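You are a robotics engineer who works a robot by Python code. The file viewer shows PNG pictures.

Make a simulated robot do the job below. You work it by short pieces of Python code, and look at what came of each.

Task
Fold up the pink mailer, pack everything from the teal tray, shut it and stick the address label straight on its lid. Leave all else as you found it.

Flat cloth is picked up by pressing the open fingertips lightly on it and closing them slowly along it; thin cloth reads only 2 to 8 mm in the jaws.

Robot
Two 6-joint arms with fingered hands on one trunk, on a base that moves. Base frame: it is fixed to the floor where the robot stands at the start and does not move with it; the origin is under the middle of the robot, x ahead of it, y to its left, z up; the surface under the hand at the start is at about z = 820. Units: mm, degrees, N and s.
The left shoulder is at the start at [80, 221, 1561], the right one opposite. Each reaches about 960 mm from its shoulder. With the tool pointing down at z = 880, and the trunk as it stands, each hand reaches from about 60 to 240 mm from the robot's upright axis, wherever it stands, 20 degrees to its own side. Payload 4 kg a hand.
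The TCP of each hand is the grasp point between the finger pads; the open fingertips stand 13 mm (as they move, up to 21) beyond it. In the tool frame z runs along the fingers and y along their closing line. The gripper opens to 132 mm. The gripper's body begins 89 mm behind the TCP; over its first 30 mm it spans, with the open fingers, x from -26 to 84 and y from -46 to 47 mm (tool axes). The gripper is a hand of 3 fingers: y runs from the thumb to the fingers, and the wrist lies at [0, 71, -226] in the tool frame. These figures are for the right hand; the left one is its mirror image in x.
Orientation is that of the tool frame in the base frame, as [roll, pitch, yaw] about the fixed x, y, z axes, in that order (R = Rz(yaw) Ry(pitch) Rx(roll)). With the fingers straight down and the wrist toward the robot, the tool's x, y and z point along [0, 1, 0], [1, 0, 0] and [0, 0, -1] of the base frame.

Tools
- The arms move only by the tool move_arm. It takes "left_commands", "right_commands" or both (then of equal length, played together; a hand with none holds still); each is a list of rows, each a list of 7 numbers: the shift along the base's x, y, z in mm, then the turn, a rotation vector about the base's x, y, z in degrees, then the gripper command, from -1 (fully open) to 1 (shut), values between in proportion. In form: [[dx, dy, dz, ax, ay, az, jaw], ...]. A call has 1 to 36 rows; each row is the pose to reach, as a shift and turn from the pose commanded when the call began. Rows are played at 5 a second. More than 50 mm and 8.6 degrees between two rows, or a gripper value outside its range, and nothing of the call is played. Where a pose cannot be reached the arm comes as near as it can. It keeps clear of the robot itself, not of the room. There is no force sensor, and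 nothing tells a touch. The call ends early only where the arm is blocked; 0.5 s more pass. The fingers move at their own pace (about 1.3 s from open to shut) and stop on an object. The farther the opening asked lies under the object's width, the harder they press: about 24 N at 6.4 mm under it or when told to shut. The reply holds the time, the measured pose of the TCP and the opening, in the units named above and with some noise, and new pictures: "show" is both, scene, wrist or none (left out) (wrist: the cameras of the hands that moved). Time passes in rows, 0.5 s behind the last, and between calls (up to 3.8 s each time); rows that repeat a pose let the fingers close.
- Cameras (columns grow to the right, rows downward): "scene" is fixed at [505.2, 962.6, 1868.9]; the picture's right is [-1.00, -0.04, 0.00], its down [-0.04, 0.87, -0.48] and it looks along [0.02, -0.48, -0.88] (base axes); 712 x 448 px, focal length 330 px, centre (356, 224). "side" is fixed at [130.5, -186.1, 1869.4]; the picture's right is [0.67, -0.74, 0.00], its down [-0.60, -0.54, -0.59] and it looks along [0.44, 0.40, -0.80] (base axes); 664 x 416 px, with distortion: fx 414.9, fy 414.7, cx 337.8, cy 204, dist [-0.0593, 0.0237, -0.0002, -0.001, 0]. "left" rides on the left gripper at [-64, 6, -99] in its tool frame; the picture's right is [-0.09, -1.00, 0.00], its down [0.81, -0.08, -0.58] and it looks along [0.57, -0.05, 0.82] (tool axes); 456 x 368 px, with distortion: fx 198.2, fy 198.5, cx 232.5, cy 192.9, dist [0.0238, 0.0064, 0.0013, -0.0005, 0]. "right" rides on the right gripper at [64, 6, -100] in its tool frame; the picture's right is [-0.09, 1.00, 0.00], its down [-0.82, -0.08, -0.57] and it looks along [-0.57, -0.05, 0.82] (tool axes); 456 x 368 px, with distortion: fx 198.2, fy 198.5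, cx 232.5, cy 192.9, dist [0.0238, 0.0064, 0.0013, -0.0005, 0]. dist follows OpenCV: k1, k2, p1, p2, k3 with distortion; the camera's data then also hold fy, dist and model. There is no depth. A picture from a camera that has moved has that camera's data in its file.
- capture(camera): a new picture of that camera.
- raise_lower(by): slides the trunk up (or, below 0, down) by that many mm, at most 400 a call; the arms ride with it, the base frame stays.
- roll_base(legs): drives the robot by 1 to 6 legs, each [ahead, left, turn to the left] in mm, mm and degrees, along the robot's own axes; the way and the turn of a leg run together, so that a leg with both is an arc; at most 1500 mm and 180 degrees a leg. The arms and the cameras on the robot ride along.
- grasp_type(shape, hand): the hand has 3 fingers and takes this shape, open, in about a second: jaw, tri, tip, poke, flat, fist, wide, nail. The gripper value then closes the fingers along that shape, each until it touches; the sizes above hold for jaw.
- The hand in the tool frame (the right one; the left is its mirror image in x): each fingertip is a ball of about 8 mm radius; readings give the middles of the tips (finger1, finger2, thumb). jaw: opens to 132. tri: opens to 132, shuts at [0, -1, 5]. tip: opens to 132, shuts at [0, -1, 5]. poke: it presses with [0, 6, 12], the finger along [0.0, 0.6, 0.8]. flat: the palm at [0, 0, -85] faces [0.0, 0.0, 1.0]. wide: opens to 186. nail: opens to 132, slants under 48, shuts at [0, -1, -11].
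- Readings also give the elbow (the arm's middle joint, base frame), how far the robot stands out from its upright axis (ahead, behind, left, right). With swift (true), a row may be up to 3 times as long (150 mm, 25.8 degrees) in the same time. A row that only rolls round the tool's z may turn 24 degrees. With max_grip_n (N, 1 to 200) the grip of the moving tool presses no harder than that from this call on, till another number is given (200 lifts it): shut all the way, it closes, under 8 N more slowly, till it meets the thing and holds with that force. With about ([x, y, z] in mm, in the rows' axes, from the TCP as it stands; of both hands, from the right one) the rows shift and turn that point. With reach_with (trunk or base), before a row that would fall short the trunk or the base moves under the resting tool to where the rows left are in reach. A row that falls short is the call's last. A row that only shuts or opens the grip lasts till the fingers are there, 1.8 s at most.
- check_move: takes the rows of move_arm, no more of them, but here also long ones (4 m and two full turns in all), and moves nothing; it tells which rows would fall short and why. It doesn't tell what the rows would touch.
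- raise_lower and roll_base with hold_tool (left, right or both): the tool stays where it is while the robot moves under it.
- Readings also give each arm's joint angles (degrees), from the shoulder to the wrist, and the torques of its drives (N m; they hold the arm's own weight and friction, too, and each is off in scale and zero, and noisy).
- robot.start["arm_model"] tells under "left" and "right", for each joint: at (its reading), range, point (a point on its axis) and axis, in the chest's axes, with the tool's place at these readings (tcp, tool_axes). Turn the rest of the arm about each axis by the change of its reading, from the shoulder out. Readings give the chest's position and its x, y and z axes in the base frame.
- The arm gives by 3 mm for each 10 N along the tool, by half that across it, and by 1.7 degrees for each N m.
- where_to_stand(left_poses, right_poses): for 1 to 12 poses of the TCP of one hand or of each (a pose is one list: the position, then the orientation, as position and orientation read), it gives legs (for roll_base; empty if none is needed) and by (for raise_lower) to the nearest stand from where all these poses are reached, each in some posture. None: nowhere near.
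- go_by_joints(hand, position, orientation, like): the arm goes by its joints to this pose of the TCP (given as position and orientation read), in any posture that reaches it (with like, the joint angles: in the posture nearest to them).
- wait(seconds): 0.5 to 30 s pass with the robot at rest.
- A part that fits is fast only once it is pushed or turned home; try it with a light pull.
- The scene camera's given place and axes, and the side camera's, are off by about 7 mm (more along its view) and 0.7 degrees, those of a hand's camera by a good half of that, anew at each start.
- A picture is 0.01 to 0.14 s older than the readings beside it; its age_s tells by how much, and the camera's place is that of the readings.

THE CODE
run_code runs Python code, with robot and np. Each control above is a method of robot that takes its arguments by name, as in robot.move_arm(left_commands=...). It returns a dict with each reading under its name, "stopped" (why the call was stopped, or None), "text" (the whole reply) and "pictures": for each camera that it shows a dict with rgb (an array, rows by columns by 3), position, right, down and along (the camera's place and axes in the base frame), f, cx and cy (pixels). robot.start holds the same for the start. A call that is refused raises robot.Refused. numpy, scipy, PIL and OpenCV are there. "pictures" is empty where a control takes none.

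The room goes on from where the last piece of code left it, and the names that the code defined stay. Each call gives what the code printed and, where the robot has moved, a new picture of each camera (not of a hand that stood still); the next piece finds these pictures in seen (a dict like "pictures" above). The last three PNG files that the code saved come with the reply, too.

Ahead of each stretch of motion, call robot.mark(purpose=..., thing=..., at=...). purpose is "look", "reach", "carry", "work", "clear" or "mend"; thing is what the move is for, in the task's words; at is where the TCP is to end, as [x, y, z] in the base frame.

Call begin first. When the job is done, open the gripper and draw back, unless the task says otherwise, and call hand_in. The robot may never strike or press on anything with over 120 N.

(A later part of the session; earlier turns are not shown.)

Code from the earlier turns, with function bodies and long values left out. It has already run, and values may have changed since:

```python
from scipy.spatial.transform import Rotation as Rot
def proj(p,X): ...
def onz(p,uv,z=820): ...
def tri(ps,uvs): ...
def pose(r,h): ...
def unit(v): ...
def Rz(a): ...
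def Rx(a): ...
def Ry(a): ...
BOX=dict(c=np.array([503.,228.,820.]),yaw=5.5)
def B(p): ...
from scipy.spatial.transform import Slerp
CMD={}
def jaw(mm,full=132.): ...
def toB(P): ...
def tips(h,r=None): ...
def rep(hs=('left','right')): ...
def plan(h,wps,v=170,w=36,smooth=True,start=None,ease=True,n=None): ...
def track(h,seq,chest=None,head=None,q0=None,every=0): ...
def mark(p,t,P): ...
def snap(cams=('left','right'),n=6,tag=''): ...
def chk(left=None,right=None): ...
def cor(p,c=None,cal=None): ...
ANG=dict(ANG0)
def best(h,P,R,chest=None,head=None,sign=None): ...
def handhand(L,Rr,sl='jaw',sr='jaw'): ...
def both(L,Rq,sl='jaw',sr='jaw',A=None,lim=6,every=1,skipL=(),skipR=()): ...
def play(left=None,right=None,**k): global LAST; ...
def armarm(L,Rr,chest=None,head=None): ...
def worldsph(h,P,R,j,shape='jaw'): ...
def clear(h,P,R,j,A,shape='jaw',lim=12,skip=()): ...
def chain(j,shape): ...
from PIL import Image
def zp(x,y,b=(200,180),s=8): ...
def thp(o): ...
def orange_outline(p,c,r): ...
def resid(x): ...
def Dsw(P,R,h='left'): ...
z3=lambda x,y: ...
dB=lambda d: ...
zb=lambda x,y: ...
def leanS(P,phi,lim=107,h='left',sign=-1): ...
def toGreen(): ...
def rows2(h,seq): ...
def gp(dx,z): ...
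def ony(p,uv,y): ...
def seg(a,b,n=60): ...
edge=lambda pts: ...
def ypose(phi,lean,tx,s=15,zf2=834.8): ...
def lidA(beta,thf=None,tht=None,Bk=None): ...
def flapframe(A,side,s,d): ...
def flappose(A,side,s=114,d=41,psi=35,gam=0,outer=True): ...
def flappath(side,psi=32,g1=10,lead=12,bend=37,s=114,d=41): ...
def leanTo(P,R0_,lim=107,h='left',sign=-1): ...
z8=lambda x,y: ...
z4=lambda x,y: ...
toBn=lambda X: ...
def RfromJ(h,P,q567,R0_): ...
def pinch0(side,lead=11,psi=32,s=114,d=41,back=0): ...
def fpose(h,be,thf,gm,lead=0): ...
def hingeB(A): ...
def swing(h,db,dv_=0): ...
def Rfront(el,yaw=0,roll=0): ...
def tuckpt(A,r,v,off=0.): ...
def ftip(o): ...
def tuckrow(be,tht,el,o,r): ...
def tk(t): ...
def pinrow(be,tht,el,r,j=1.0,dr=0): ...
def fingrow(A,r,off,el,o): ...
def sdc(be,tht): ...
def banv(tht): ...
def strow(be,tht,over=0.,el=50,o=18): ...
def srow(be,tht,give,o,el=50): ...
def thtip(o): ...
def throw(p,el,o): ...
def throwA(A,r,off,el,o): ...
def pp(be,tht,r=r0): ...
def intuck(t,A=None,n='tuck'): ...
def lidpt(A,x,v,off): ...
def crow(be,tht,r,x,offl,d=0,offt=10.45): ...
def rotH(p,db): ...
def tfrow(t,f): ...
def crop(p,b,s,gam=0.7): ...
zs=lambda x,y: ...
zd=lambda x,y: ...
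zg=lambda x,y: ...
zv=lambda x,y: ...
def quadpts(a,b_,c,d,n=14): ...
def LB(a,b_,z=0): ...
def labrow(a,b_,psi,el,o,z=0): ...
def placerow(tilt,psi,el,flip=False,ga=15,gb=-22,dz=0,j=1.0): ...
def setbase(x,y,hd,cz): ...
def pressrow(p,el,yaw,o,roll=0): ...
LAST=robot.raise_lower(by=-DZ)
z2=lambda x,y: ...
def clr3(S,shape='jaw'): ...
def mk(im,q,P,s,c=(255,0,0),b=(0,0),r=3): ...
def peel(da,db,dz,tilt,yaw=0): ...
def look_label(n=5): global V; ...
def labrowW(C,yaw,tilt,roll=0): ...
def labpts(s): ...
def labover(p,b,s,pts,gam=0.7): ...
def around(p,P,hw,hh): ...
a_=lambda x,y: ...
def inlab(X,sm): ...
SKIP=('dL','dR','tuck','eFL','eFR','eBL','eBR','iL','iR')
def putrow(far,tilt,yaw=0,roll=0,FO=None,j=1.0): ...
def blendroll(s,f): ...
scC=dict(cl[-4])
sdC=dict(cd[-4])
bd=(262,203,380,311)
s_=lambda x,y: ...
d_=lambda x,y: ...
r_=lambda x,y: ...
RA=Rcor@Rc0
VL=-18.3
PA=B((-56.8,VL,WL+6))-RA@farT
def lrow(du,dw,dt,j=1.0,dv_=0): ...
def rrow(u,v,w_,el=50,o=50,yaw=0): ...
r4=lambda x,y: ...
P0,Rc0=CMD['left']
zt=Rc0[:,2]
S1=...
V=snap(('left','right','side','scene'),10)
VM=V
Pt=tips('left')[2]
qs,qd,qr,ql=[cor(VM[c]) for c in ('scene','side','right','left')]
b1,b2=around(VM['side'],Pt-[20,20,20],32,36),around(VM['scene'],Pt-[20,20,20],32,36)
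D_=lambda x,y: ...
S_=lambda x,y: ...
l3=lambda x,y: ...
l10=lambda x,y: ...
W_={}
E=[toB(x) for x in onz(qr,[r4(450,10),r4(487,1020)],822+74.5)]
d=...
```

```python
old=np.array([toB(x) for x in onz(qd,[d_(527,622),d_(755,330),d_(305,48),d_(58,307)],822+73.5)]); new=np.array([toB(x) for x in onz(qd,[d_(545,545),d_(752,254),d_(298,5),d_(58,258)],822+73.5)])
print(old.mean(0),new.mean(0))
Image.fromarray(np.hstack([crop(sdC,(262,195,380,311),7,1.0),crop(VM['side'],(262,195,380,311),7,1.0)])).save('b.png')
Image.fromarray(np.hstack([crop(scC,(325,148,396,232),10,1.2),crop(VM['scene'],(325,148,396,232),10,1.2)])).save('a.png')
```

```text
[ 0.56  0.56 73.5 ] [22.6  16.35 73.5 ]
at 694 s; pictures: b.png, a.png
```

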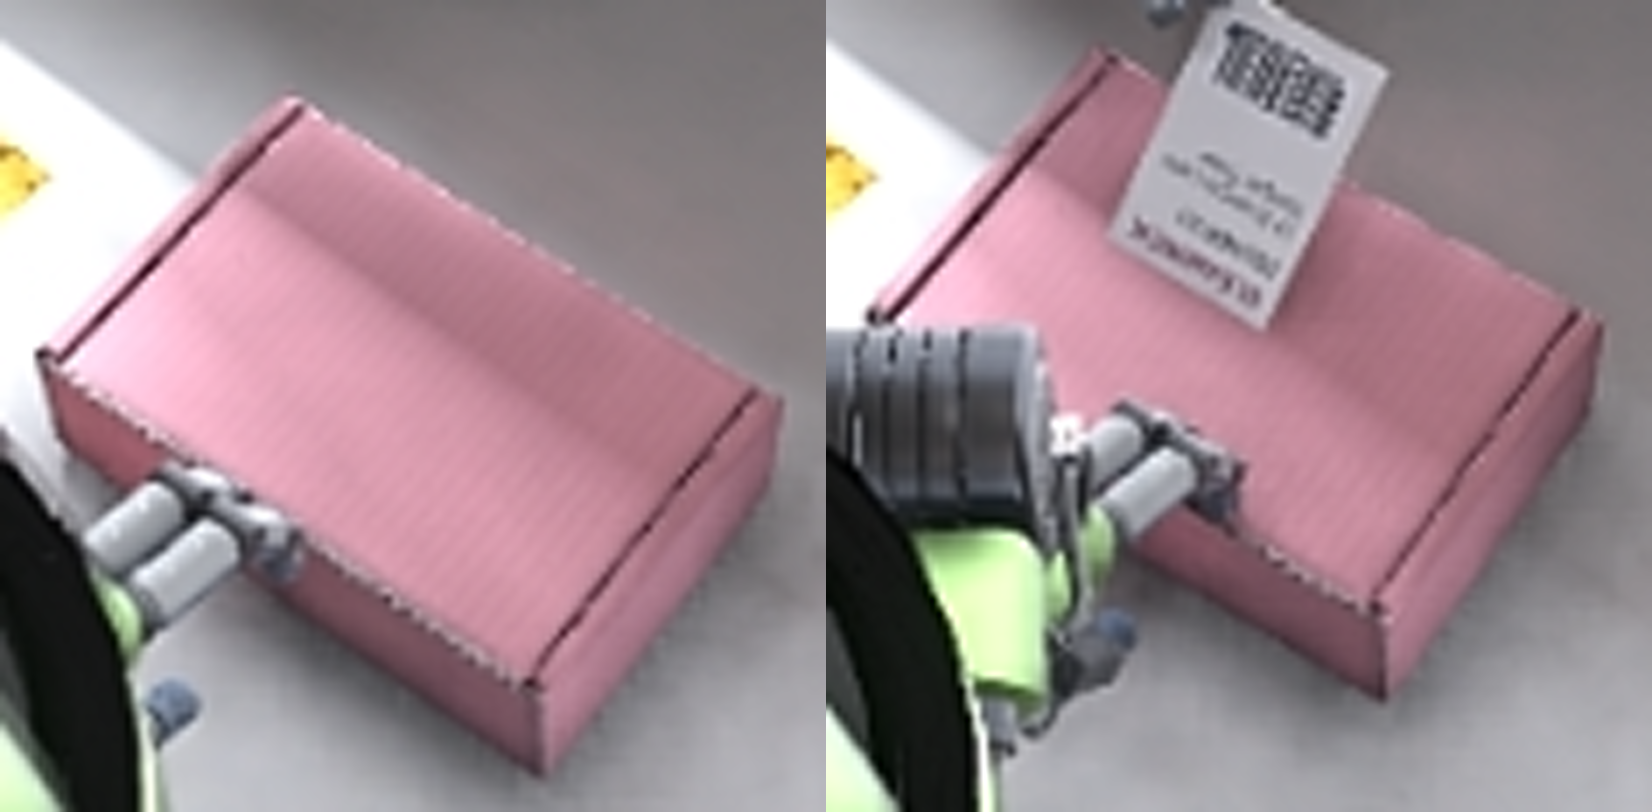

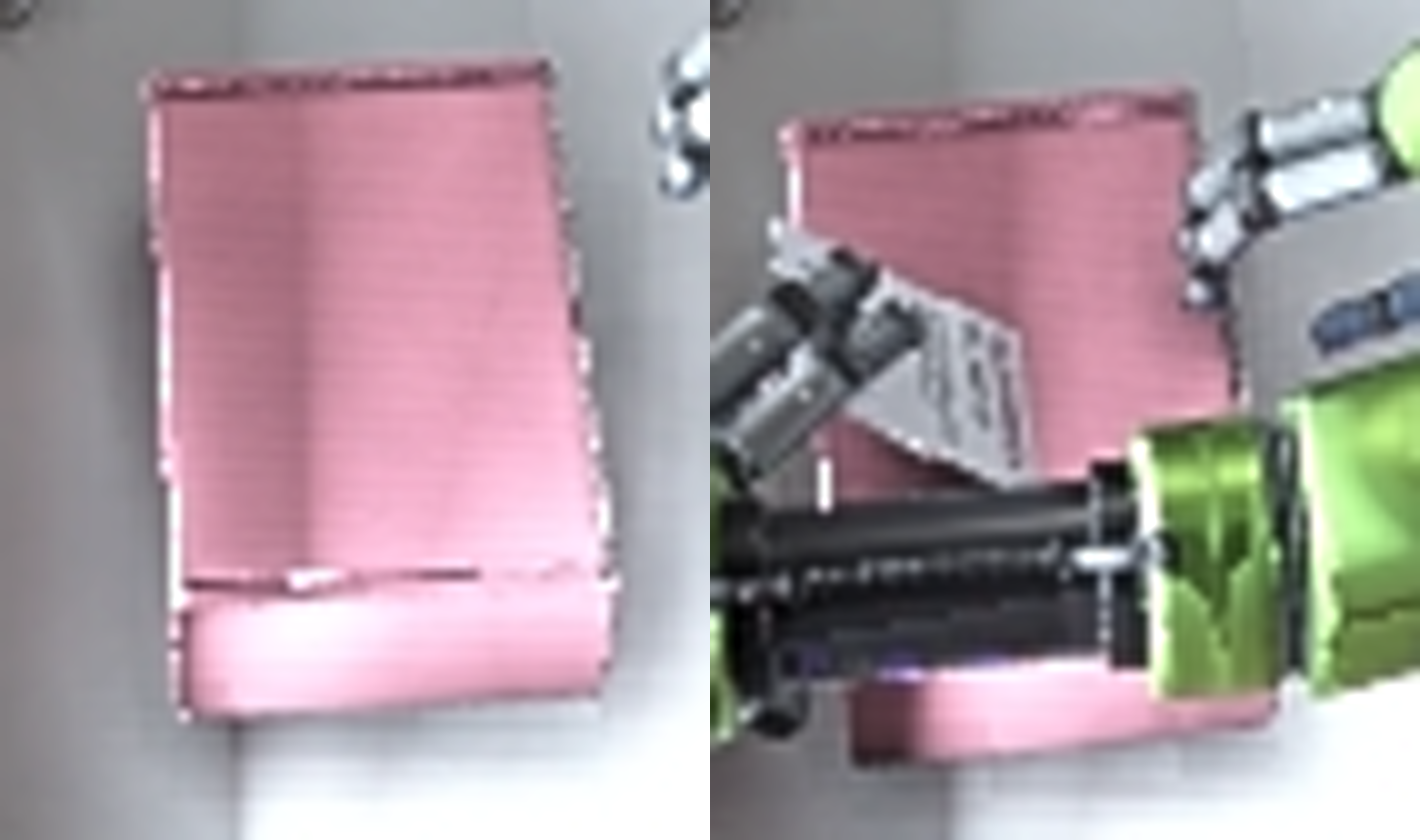

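```python
PA_b=toB(PA); RA_b=Rz(-BOX['yaw'])@RA
BOX['c']=B((22,15.5,0)); BOX['yaw']+=3.0; print(BOX)
P0,Rc0=CMD['left']
PA2=B(PA_b+[-4,0,10]); RA2=Rz(BOX['yaw'])@RA_b
SL=[(P0,Rc0,1.0)]
SR0=plan('right',[(CMD['right'][0]+dB([0,0,14]),None,None)],v=60)
SL2=plan('left',[(PA2+[0,0,12],RA2,1.0),(PA2,RA2,1.0,40)],v=80,w=15,start=SL[0])
SR2=plan('right',[rrow(-100,VL,118,48,58)],v=60,w=15,start=SR0[-1])
both(SL2,SR2,lim=8,skipL=SKIP,skipR=SKIP); print(len(SR0),len(SL2),len(SR2))
mark('mend','address label: pinch it again and bring it back over the lid',PA2)
play(SL); rep(('left',))
p=snap(('left',),3)['left']; Image.fromarray(crop(p,(150,0,456,300),3,0.7)).save('l.png')
```

```text
{'c': array([542.61, 249.2 , 822.  ]), 'yaw': 9.3}
hand-hand min (101, 'f1tip', 'f1tip') row 6 of 7
2 7 5
t 696.7 stopped None chest [48.5, 200.7, 1436.9]
left tcpB [ 69.   54.8 160.3] err [ 2.4 -0.5 -3.9] [ 0.1 -0.1 -0.1] open 7.1 jaw
   tips tool [[-11.6, -1.7, 3.0], [11.6, -1.7, 3.2], [-0.2, -16.1, 2.1]] 
   tips box [[60.8, 60.5, 153.5], [74.6, 44.3, 162.6], [74.7, 51.5, 145.5]]
   q [1.3, 35.4, 0.0, 52.1, 39.5, -98.9, -141.8] tau [-1.4, 19.28, -1.56, 6.5, 0.71, -0.2, -0.09]
at 697 s; pictures: scene, left, side, l.png
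```

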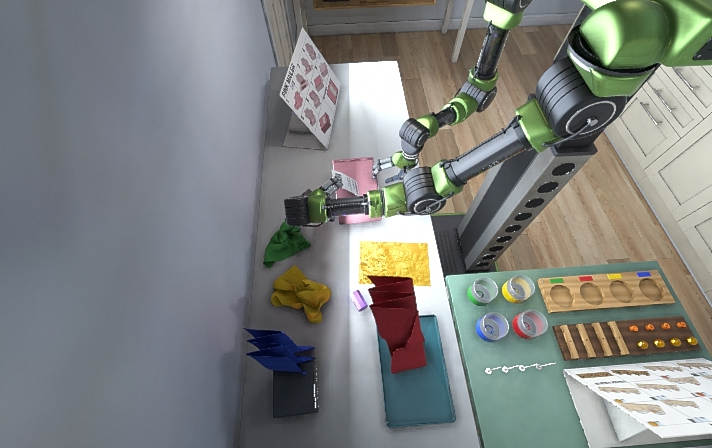

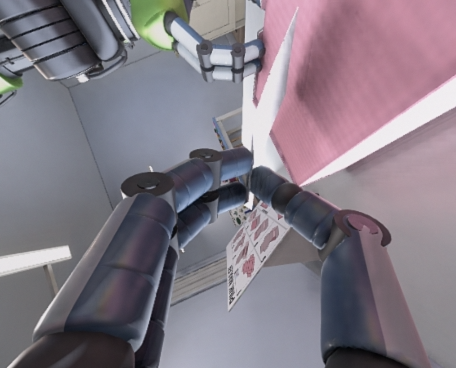

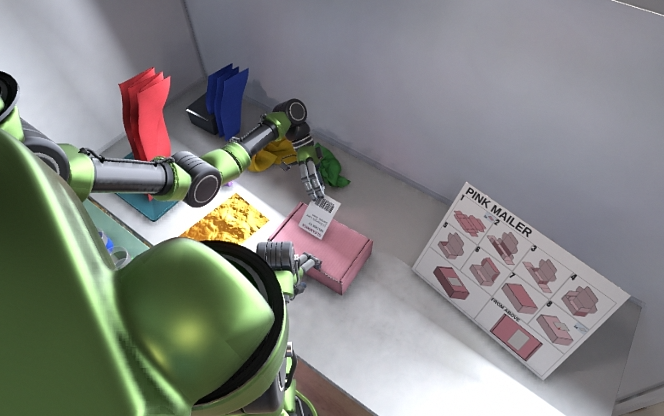

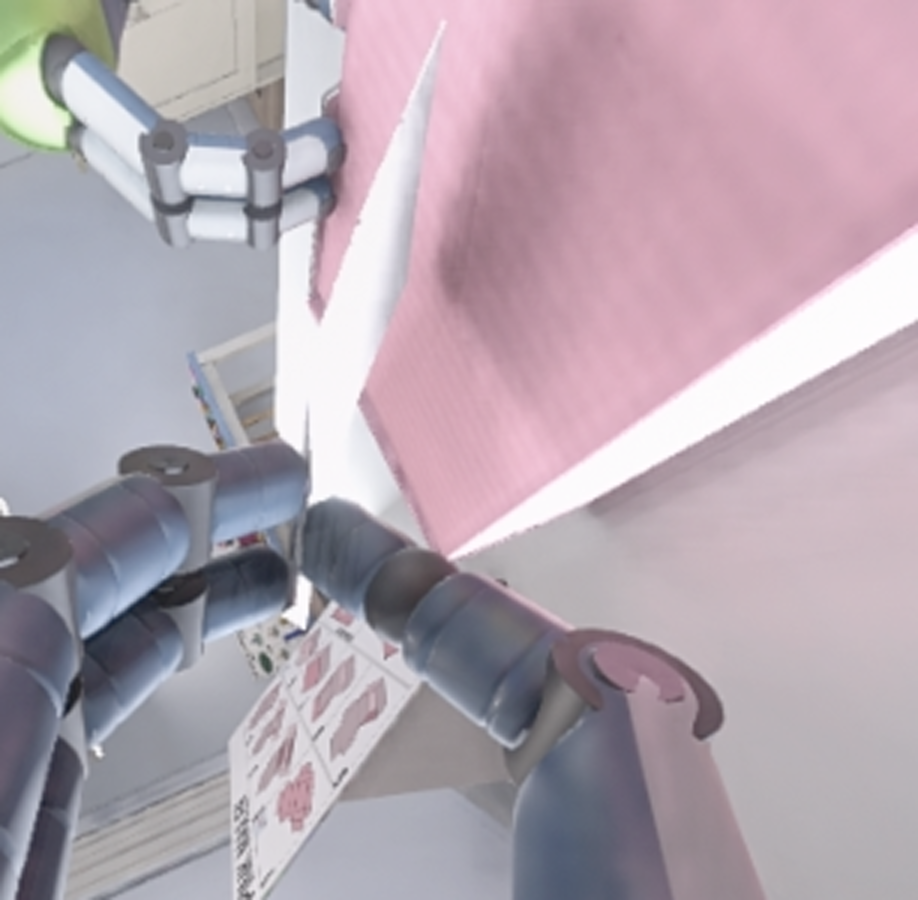

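```python
V=snap(('left','right','side','scene'),8); VN=V
b1,b2=(290,190,354,252),(322,158,386,220)
Image.fromarray(np.hstack([crop(V['side'],b1,12,0.9),crop(V['scene'],b2,12,0.9)])).save('b.png')
Image.fromarray(crop(V['right'],(250,0,456,160),5,0.9)).save('r.png')
Image.fromarray(crop(V['left'],(230,0,330,220),5,1.3)).save('l.png')
```

```text
at 697 s; pictures: b.png, r.png, l.png
```

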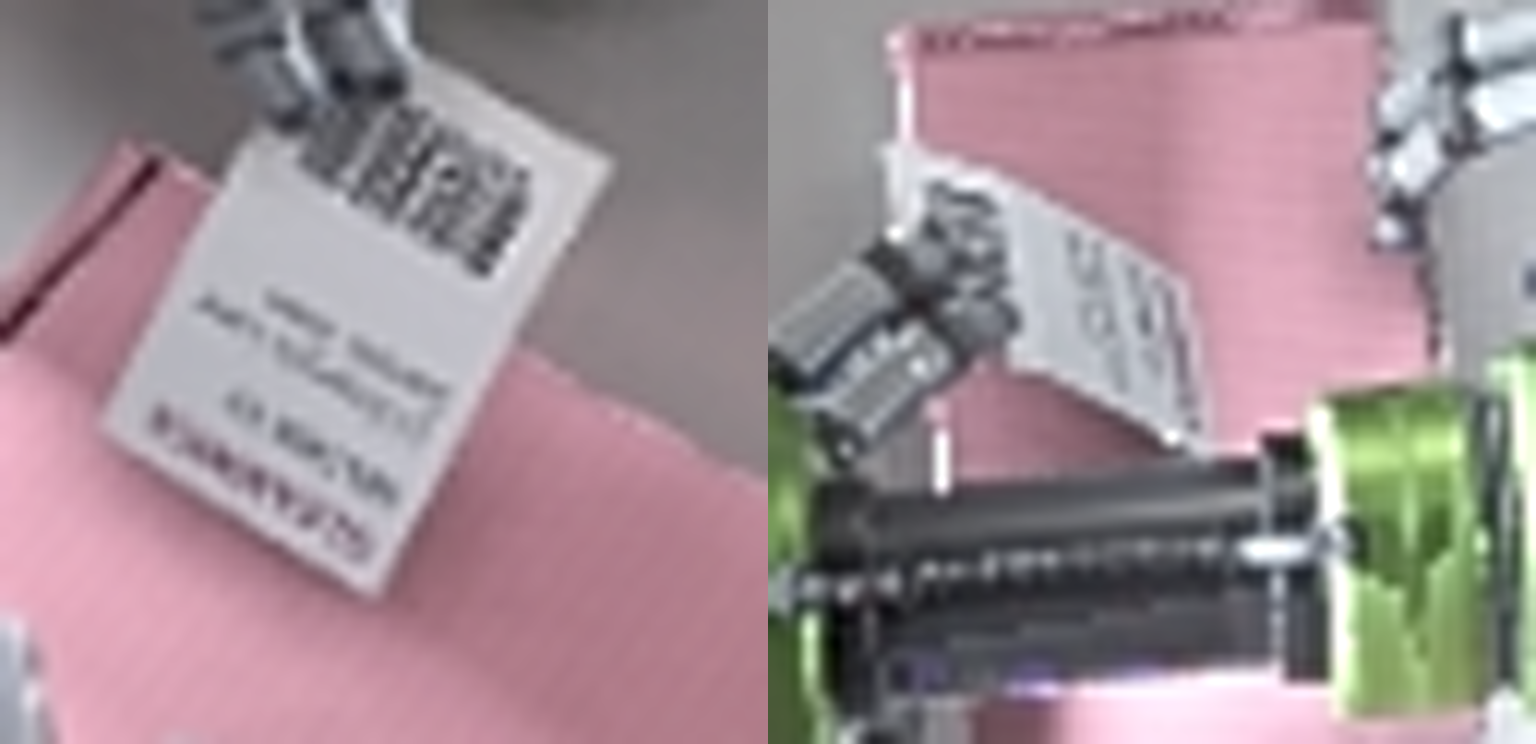

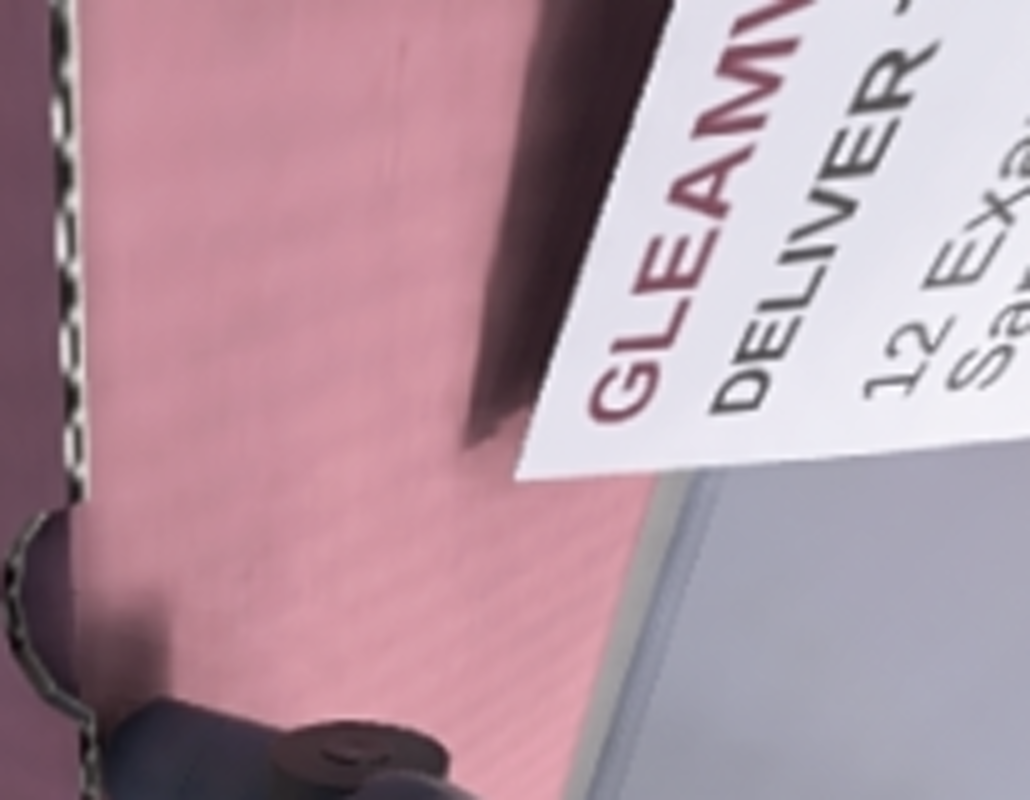

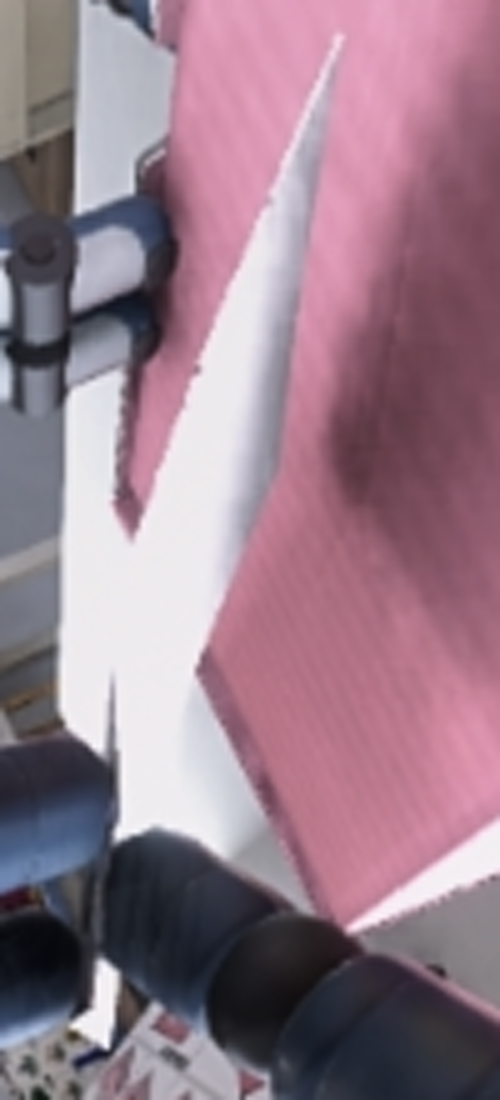

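```python
qs,qd,qr,ql=[cor(VN[c]) for c in ('scene','side','right','left')]
D_=lambda x,y: zp(x,y,b1[:2],12); S_=lambda x,y: zp(x-768,y,b2[:2],12)
W_={}
for n,(ps,uv) in dict(
  fR=([qs,qd,qr,ql],[S_(1187,282),D_(373,603),zp(514,481,(250,0),5),zp(278,478,(230,0),5)]),
  fL=([qd,ql],[D_(100,430),zp(341,33,(230,0),5)]),
  bR=([qs,qd],[S_(886,142),D_(614,163)])).items():
    X,e=tri(ps,uv); W_[n]=X; print(n,np.round(toB(X),1),np.round(np.ravel(e),1))
e_b=unit(toB(W_['fL'])-toB(W_['fR'])); e_a=unit(toB(W_['bR'])-toB(W_['fR'])); print(e_b,e_a,e_a@e_b,np.linalg.norm(W_['fL']-W_['fR']))
print('edge in right cam vs fL',(proj(qr,np.array([W_['fR']+0.6*(W_['fL']-W_['fR'])]))+0.5-[250,0])*5, 'line through (514,481)-(672,0)')
Pt=tips('left')[2]; print('thumb',toB(Pt))
```

```text
fR [-2.4 -4.6 80.9] [-0.2  0.   0.3 -0.2 -1.9 -0.5 -1.5 -0.9]
fL [-3.6 71.6 89. ] [-0.1  0.   0.1  0.9]
bR [ 83.6 -11.  153.4] [-0.2 -0.1 -0.3  0.2]
[-0.02  0.99  0.11] [ 0.76 -0.06  0.64] -5.7622846098815954e-05 76.65880027302417
edge in right cam vs fL [[665.36 -22.32]] line through (514,481)-(672,0)
thumb [ 74.69  51.54 145.46]
at 697 s; pictures: none, as the robot has not moved
```

```python
P0,Rc0=CMD['left']; FARm=(W_['fL']+W_['fR'])/2; farT=Rc0.T@(FARm-P0)
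RB=Rz(BOX['yaw']); RA2=RB@Rz(-0.8)@Rx(-6.1)@RB.T@Rc0
PA2=B((-61,VL+1.5,72.5+9))-RA2@farT
PM=B((-30,8,72.5+20))-Slerp([0,1],Rot.from_matrix([Rc0,RA2]))(0.55).as_matrix()@farT
SL=plan('left',[(PM,Slerp([0,1],Rot.from_matrix([Rc0,RA2]))(0.55).as_matrix(),1.0),(PA2,RA2,1.0,45)],v=70,w=15)
SR=plan('right',[(CMD['right'][0]+dB([-2,0,16]),None,None),rrow(-104,VL,122,47,58)],v=80,w=15)
both(SL,SR,lim=8,skipL=SKIP,skipR=SKIP); print(len(SL),len(SR))
if chk(SL,SR):
    mark('mend','address label: bring it back over its place on the lid',PA2)
    play(SL,SR); rep()
    V=snap(('left','right','scene','side'),8); VH=V
    FC=np.array([B((-61,VL+1.5+k*38.1,72.5+9)) for k in (-1,1)])
    bs=(325,148,396,232); bd=(262,195,380,311)
    Image.fromarray(labover(VH['scene'],bs,10,FC,1.2)).save('a.png')
    Image.fromarray(labover(VH['side'],bd,7,FC,1.0)).save('b.png')
    Image.fromarray(labover(VH['right'],(200,0,440,250),5,FC,0.9)).save('r.png')
```

```text
hand-hand min (93, 'f1tip', 'f1tip') row 7 of 8
  right 0 f1tip/lid:2 f2tip/lid:2 f2tip/F:3 f1tip/F:3 f12/lid:7 f22/lid:7 f22/F:8 f12/F:8
8 5
check: ok
t 698.7 stopped None chest [48.0, 200.3, 1436.9]
left tcpB [ 12.8  13.3 153.5] err [ 3.8  0.9 -4.5] [ 0.1 -0.1  0.1] open 5.4 jaw
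   tips tool [[-11.6, -1.7, 3.0], [11.6, -1.7, 3.2], [-0.2, -16.1, 2.1]] 
   tips box [[4.7, 18.3, 146.1], [18.3, 3.0, 156.9], [18.5, 8.4, 139.1]]
   q [-2.4, 25.4, 0.0, 64.4, 46.2, -98.6, -138.2] tau [-1.33, 16.32, -1.33, 6.34, 0.86, -0.09, -0.1]
right tcpB [-135.   -21.2   99.9] err [ 0.4 -4.1  0.5] [-0.2  0.3 -0.2] open 56.4 jaw
   tips tool [[12.0, 36.2, 5.2], [-11.9, 36.4, 5.1], [0.9, -36.9, 4.9]] 
   tips box [[-104.8, -9.2, 120.6], [-104.8, -33.1, 120.9], [-158.8, -20.3, 71.3]]
   q [-45.4, -17.6, 0.0, 125.2, -2.1, -105.7, 41.3] tau [-0.02, 4.44, 0.91, 7.13, -0.25, 0.1, -0.07]
at 699 s; pictures: scene, right, left, side, a.png, b.png, r.png
```

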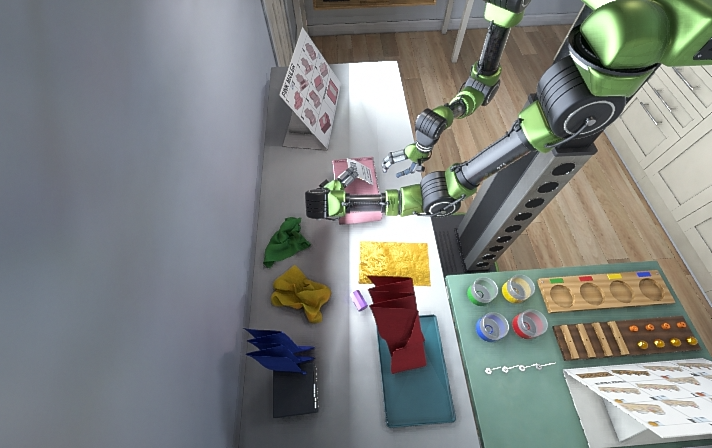

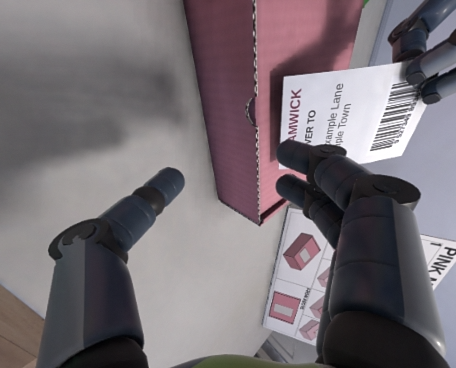

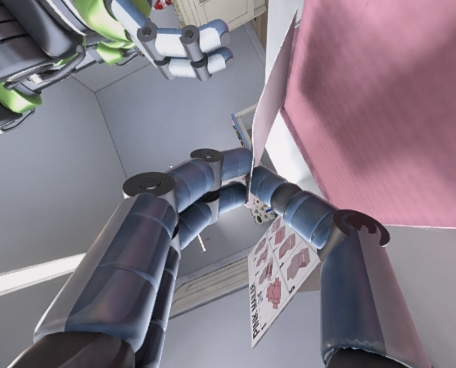

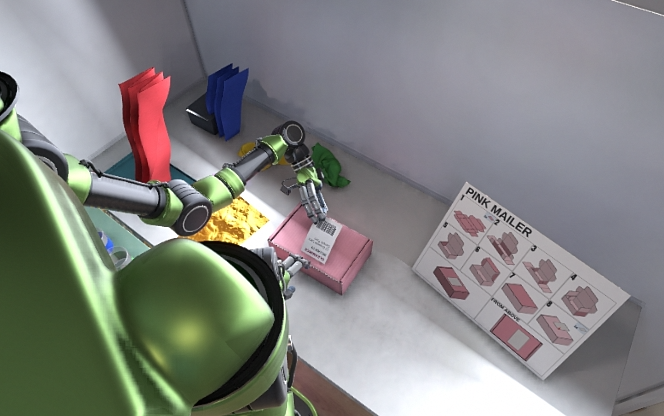

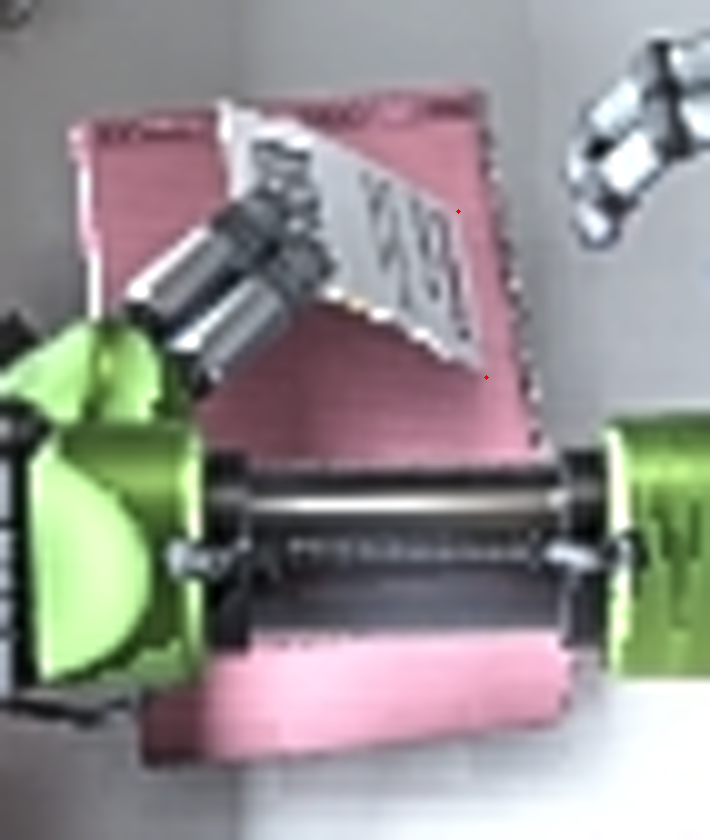

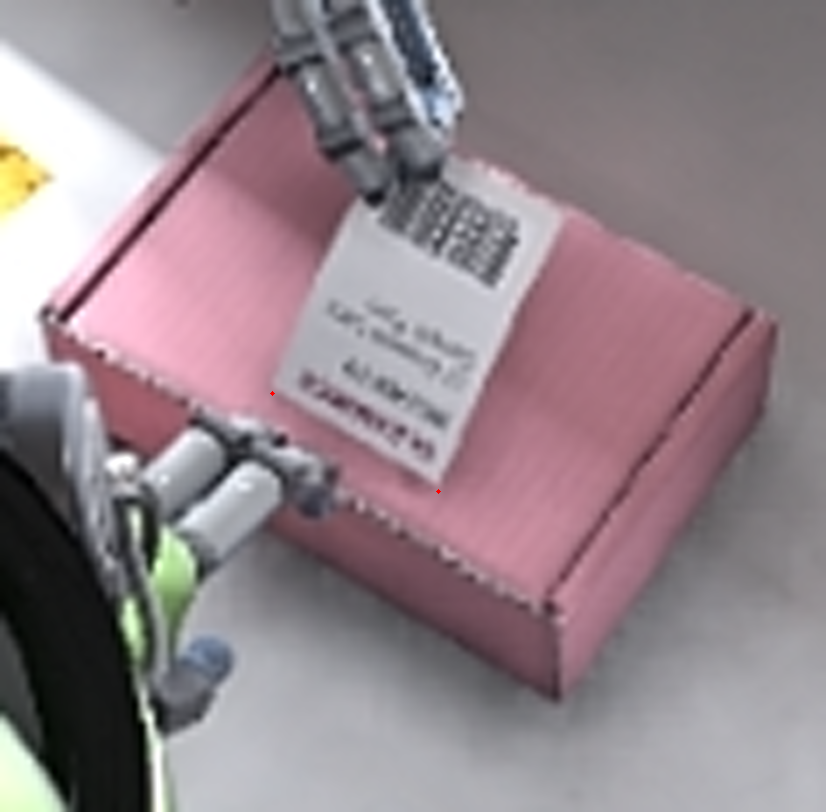

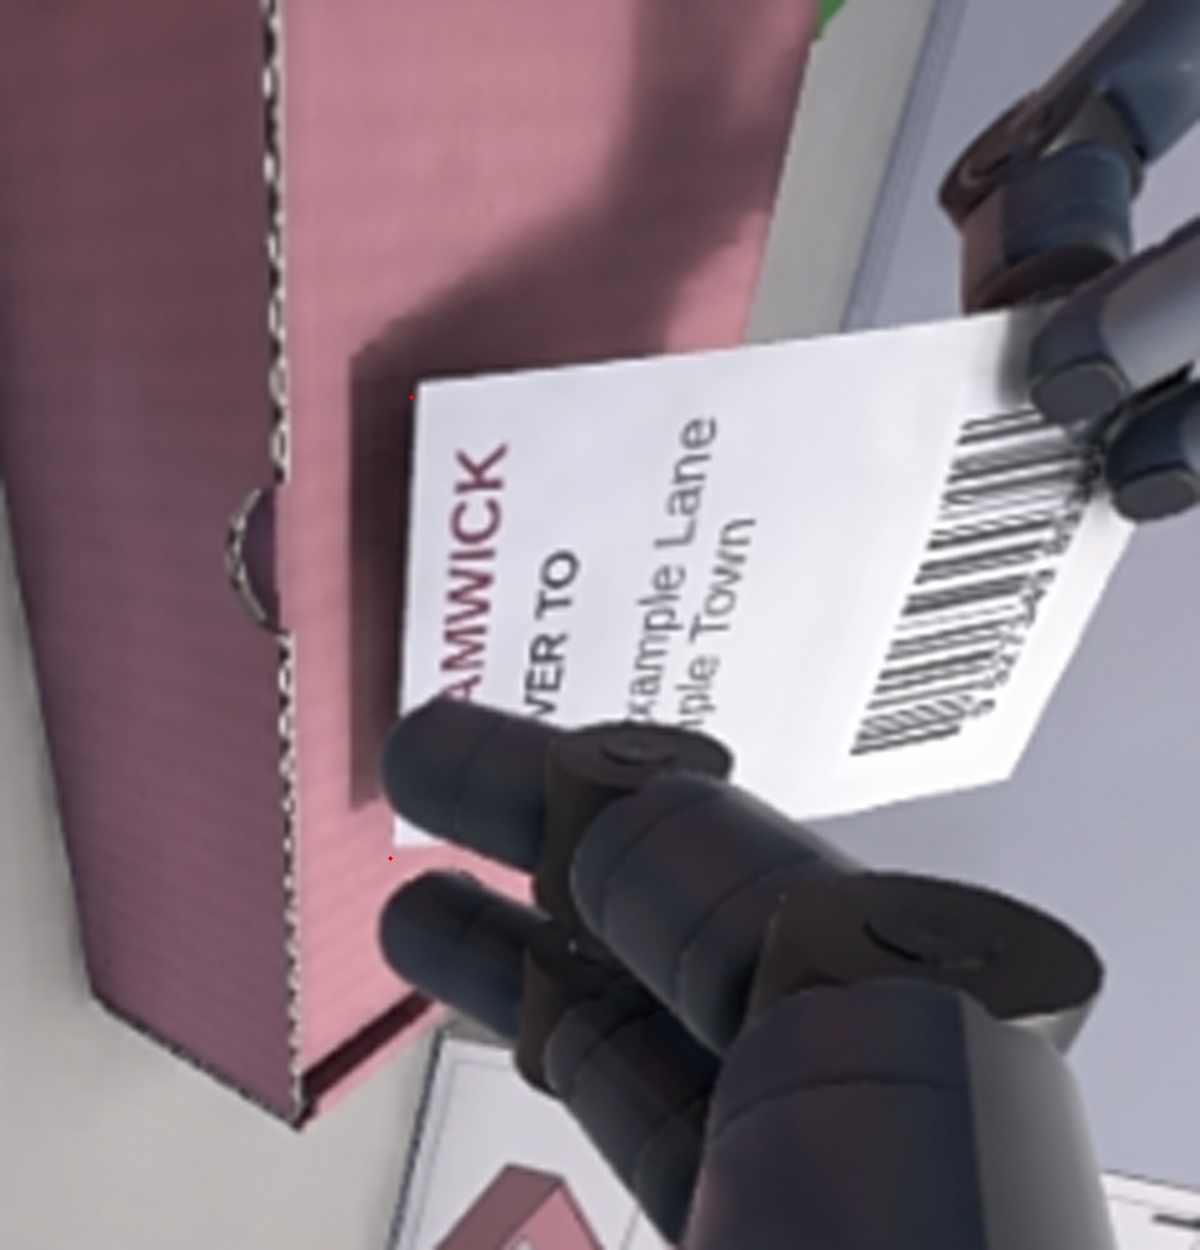

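```python
P0,Rc0=CMD['left']; eL=pose(LAST,'left')[0]-P0; tth=np.array(LAST['left_fingertips'][2]); T0=toB(tips('left')[2])
def trow(t,dt,j=1.0,tt=None):
    R=RB@Ry(-dt)@RB.T@Rc0; return (B(t)-eL-R@(tth if tt is None else tt),R,j)
SL=plan('left',[trow((17.3,7.5,130),0),trow((25,7.5,119),1.5),trow((32,7.5,106),3)],v=28,w=8)
e=SL[-1]; print(clear('left',e[0]+eL+e[1]@[0,-5,0],*e[1:],ANG,lim=15,skip=SKIP))
eR=dB([1.0,-2.8,0.3])
SR=plan('right',[rrow(-75,VL+1,116,49,58),rrow(-54,VL+1,101,50,58)],v=60,w=20)
both(SL,SR,lim=8,skipL=SKIP,skipR=SKIP)
if chk(SL,SR):
    mark('mend','address label: lay its far end on the lid again',SL[-1][0])
    play(SL,SR); rep()
    V=snap(('left','right','scene','side'),6)
    FC=np.array([B((-61,VL+1.5+k*38.1,72.5)) for k in (-1,1)])
    Image.fromarray(labover(V['left'],(150,0,400,260),4,FC,0.8)).save('l.png')
    Image.fromarray(labover(V['side'],bd,7,FC,1.0)).save('b.png')
    Image.fromarray(labover(V['right'],(150,0,450,280),4,FC,0.9)).save('r.png')
```

```text
th1/lid:9 th1/Bk:10 th0/lid:12 th0/Bk:12 cam/sL:15
hand-hand min (53, 'f1tip', 'f12') row 5 of 8
check: ok
t 700.6 stopped None chest [48.4, 200.5, 1436.9]
left tcpB [ 23.8  13.1 121. ] err [ 2.   1.7 -3.6] [0.  0.2 0. ] open 5.4 jaw
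   tips tool [[-11.6, -1.7, 3.0], [11.6, -1.7, 3.2], [-0.2, -16.1, 2.1]] 
   tips box [[16.0, 18.2, 113.2], [29.2, 2.8, 124.7], [30.2, 8.3, 106.9]]
   q [-2.4, 27.7, 0.0, 56.1, 45.3, -92.5, -144.8] tau [-1.34, 17.62, -1.54, 6.39, 0.69, -0.1, -0.1]
right tcpB [-86.  -16.6  81.5] err [ 0.5 -2.1  0.8] [ 0.2  0.  -0.1] open 56.4 jaw
   tips tool [[12.0, 36.2, 5.2], [-11.9, 36.4, 5.1], [0.9, -36.9, 4.9]] 
   tips box [[-54.9, -4.7, 100.8], [-54.9, -28.6, 100.9], [-111.1, -15.6, 54.0]]
   q [-38.4, -10.5, 0.0, 116.8, 0.1, -106.1, 34.9] tau [-0.52, 6.99, 0.4, 7.06, -0.17, 0.07, 0.02]
at 701 s; pictures: scene, right, left, side, l.png, b.png, r.png
```

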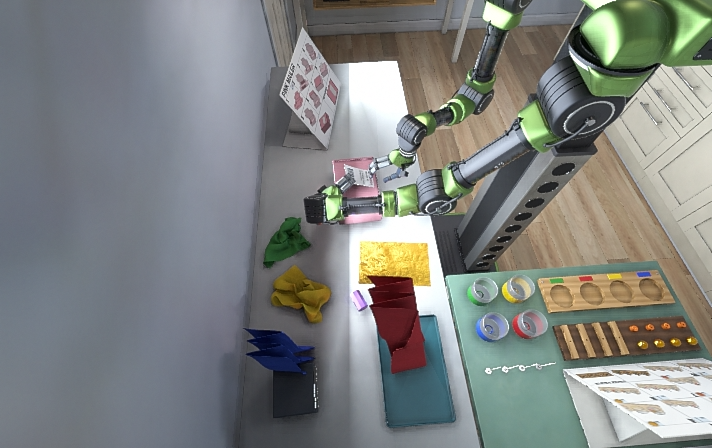

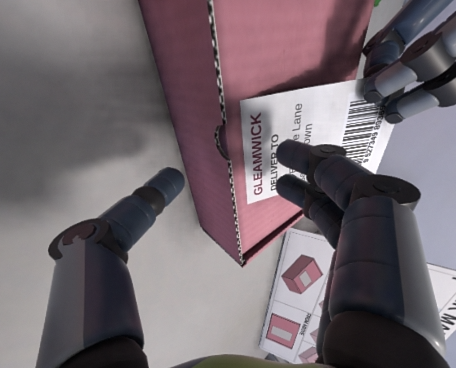

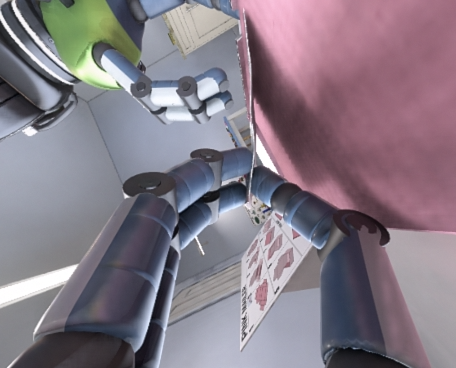

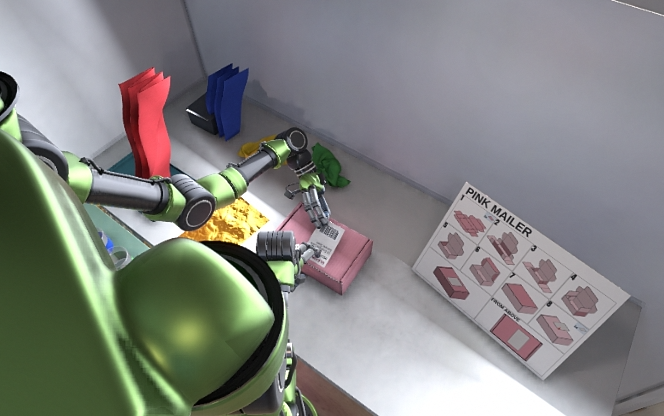

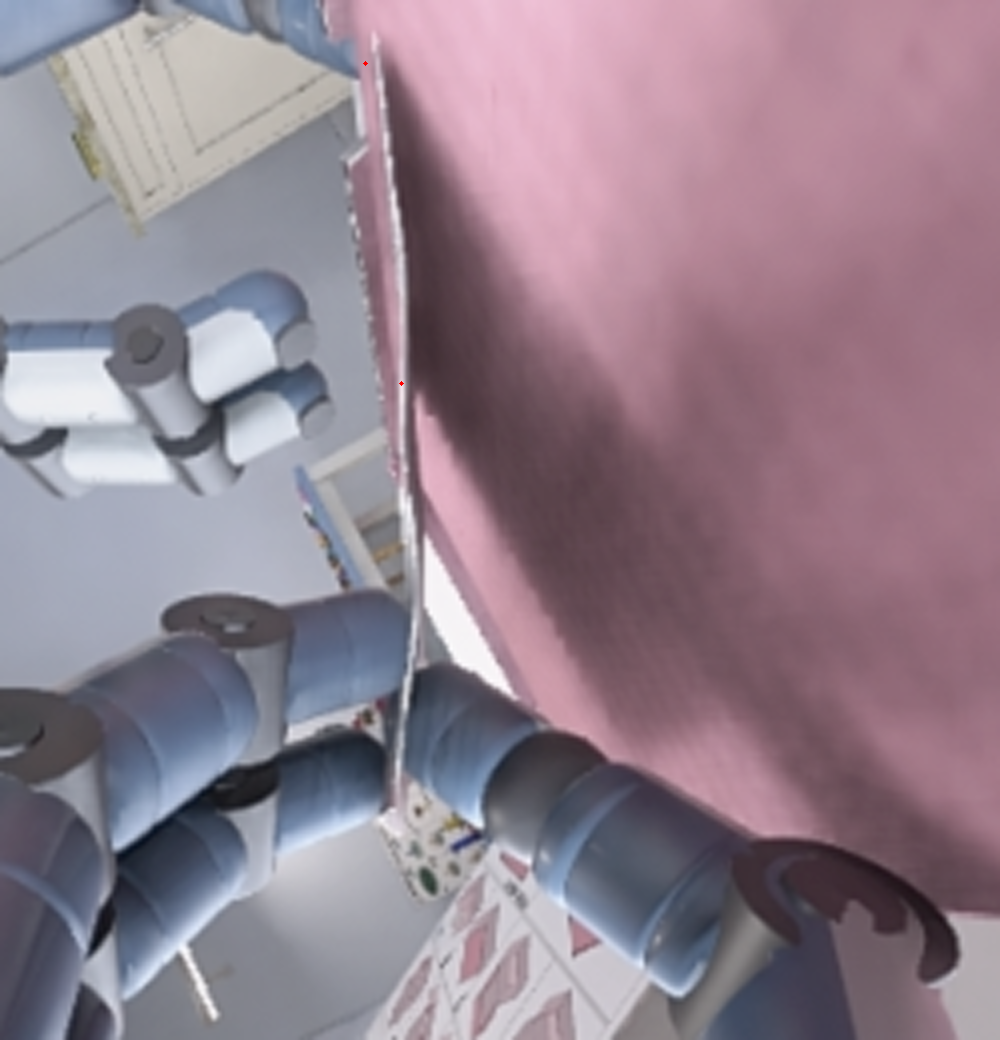

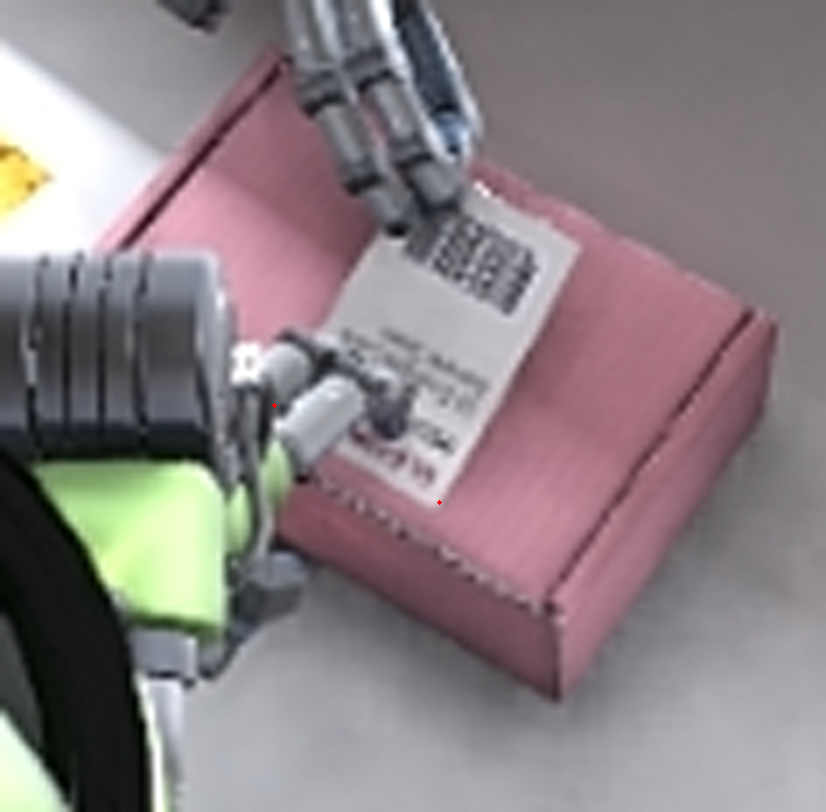

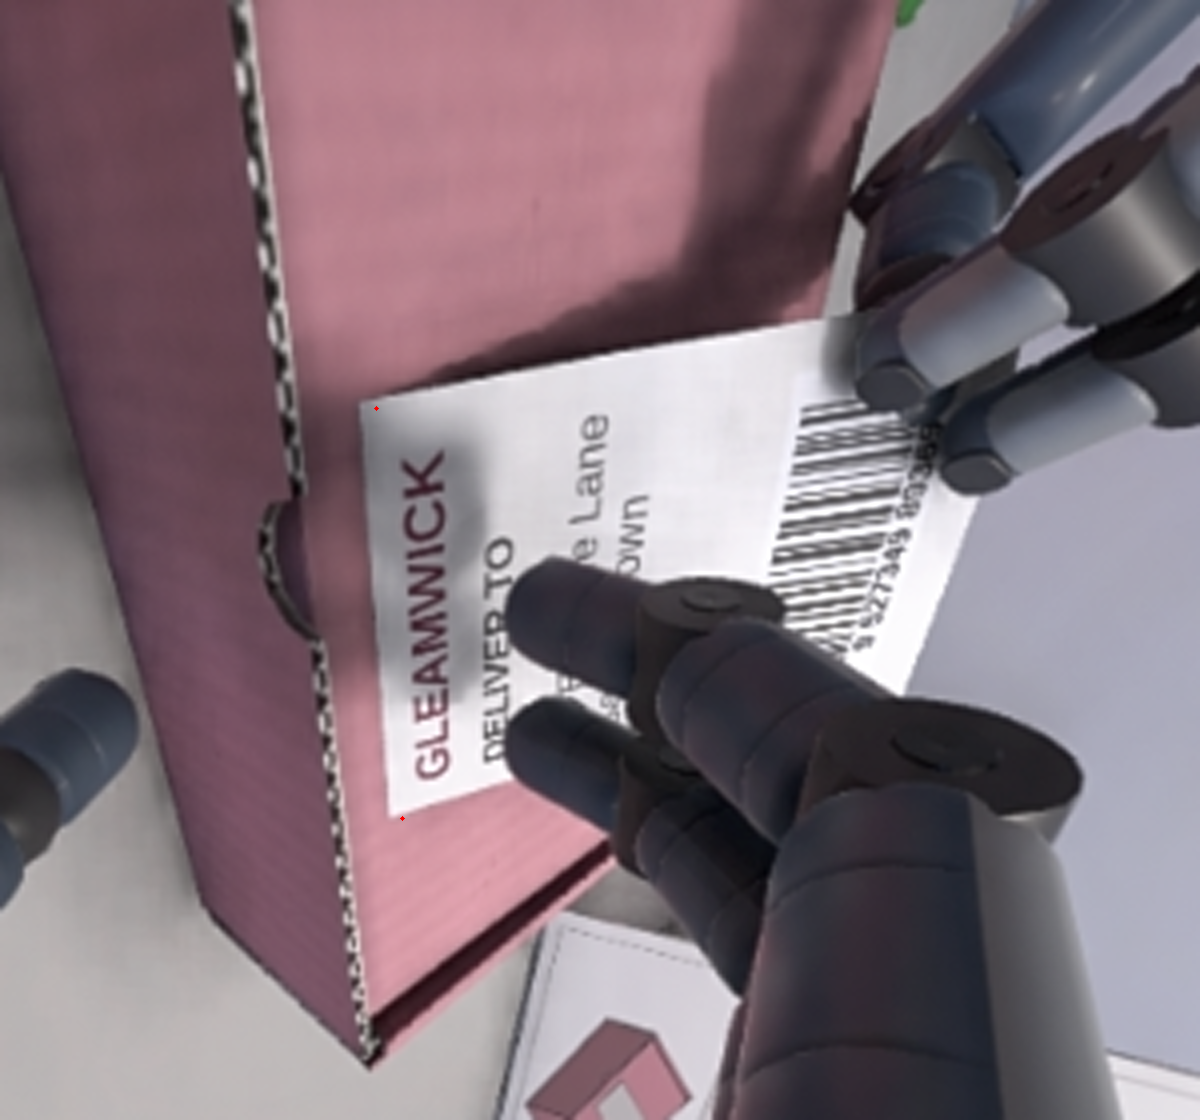

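```python
qr=cor(V['right'])
def edge(a,b_,wz,n=''):
    E=[toB(x) for x in onz(qr,[r4(*a),r4(*b_)],822+wz)]; d=E[0]-E[1]; print(n,np.round(E,1).tolist(),'len %.1f'%np.linalg.norm(d),'yaw %.2f'%np.degrees(np.arctan2(-d[0],d[1])))
edge((360,404),(390,817),72.3,'label'); edge((241,20),(366,1045),74.5,'front wall'); edge((298,495),(318,638),74.5,'notch'); edge((896,5),(823,310),76,'hinge')
# thumb roll study
P0,Rc0=CMD['left']; eL=pose(LAST,'left')[0]-P0
for dt,o,t in ((15,14,(42,8,99)),(30,20,(47,8,93)),(45,24,(50,8,89)),(55,24,(52,8,88)),(65,24,(52,8,90)),(55,36,(52,8,88)),(65,36,(52,8,88))):
    s=trow(t,dt,jaw(o),thtip(o)); sa=(s[0]+eL,s[1],s[2])
    nm,pb,rr=worldsph('left',*sa); f1=pb[nm.index('f1tip')]
    print(dt,o,'f1',np.round(f1),clear('left',*sa,ANG,lim=14,skip=SKIP)[:70],np.round(best('left',*s[:2])[1]),handhand(sa,rrow(-32,VL-6,78,50,72),'jaw','jaw'),armarm(sa,rrow(-32,VL-6,78,50,72)))
print(clear('right',*rrow(-32,VL-6,78,50,72),ANG,lim=14,skip=SKIP))
```

```text
label [[-63.9, 22.4, 72.3], [-64.0, -52.9, 72.3]] len 75.3 yaw -0.06
front wall [[-78.1, 61.0, 74.5], [-78.2, -109.6, 74.5]] len 170.6 yaw -0.02
notch [[-78.4, 13.9, 74.5], [-77.9, -8.0, 74.5]] len 21.8 yaw 1.20
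hinge [[71.7, 62.5, 76.0], [72.8, 14.3, 76.0]] len 48.2 yaw 1.28
15 14 f1 [ 15.  22. 112.]  [  -2.   23.    0.   66. -136.   86.   29.] (50, 'f1tip', 'f12') 241
30 20 f1 [ 12.  23. 102.] thtip/lid:9 th2/lid:10 [  -3.   16.    0.   78. -137.   78.   22.] (45, 'f1tip', 'f12') 240
45 24 f1 [10. 24. 90.] thtip/lid:5 f1tip/lid:6 th2/lid:7 f12/lid:9 [  -3.   10.    0.   87. -136.   69.   13.] (40, 'f2tip', 'f12') 238
55 24 f1 [13. 24. 82.] f1tip/lid:-2 f12/lid:1 thtip/lid:4 th2/lid:7 [  -4.    6.    0.   91. -134.   61.    6.] (36, 'f2tip', 'f12') 230
65 24 f1 [15. 24. 77.] f1tip/lid:-7 f12/lid:-4 thtip/lid:6 th2/lid:10 f11/lid:10 f2tip/lid:11 [  -4.    2.    0.   94. -131.   54.   -3.] (33, 'f2tip', 'f1tip') 219
55 36 f1 [ 1. 27. 83.] f1tip/lid:-1 f12/lid:2 thtip/lid:4 th2/lid:7 [  -4.    5.    0.   92. -134.   62.    6.] (28, 'f2tip', 'f12') 226
65 36 f1 [ 3. 27. 74.] f1tip/lid:-8 f12/lid:-7 thtip/lid:4 f11/lid:7 f2tip/lid:8 th2/lid:8 f2 [  -4.    1.    0.   95. -131.   54.   -3.] (23, 'f2tip', 'f1tip') 215
f1tip/lid:-6 f2tip/lid:-6 f12/lid:-1 f22/lid:-1 thtip/table:13
at 701 s; pictures: none, as the robot has not moved
```

```python
eR=dB([0.8,-2.2,0.6])
SR=plan('right',[rrow(-49,VL+2,88,50,58),rrow(-48,VL+2,80,50,58)+(16,),rrow(-48,VL+2,76,50,58)+(12,)],v=35,w=20)
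mark('work','address label: press its end onto the lid',SR[-1][0])
play(None,SR); rep()
V=snap(('left','right','side'),5)
Image.fromarray(crop(V['left'],(150,0,400,260),4,0.8)).save('l.png')
Image.fromarray(crop(V['right'],(150,0,450,280),4,0.9)).save('r.png')
```

```text
t 702.7 stopped None chest [46.8, 200.4, 1437.5]
left tcpB [ 23.5  13.1 121.2] err [ 1.7  1.6 -3.4] [0.  0.1 0.1] open 5.2 jaw
   tips tool [[-11.6, -1.7, 3.0], [11.6, -1.7, 3.2], [-0.2, -16.1, 2.1]] 
   tips box [[15.7, 18.1, 113.4], [28.9, 2.8, 124.9], [29.9, 8.2, 107.1]]
   q [-2.4, 27.7, 0.0, 56.0, 45.3, -92.4, -144.8] tau [-1.69, 17.67, -1.49, 6.36, 0.88, -0.16, -0.02]
right tcpB [-79.1 -16.2  58.4] err [ 1.3 -2.1  3. ] [ 0.3 -0.6 -0.2] open 58.0 jaw
   tips tool [[12.9, 38.1, 5.7], [-11.5, 37.7, 5.6], [0.9, -36.9, 4.9]] 
   tips box [[-46.4, -3.5, 78.9], [-46.8, -27.9, 78.6], [-103.9, -15.2, 30.7]]
   q [-37.9, -10.4, 0.0, 112.6, -0.2, -101.6, 34.5] tau [-0.96, 4.59, 0.54, 5.63, 0.18, -0.05, -0.06]
at 703 s; pictures: scene, right, side, l.png, r.png
```

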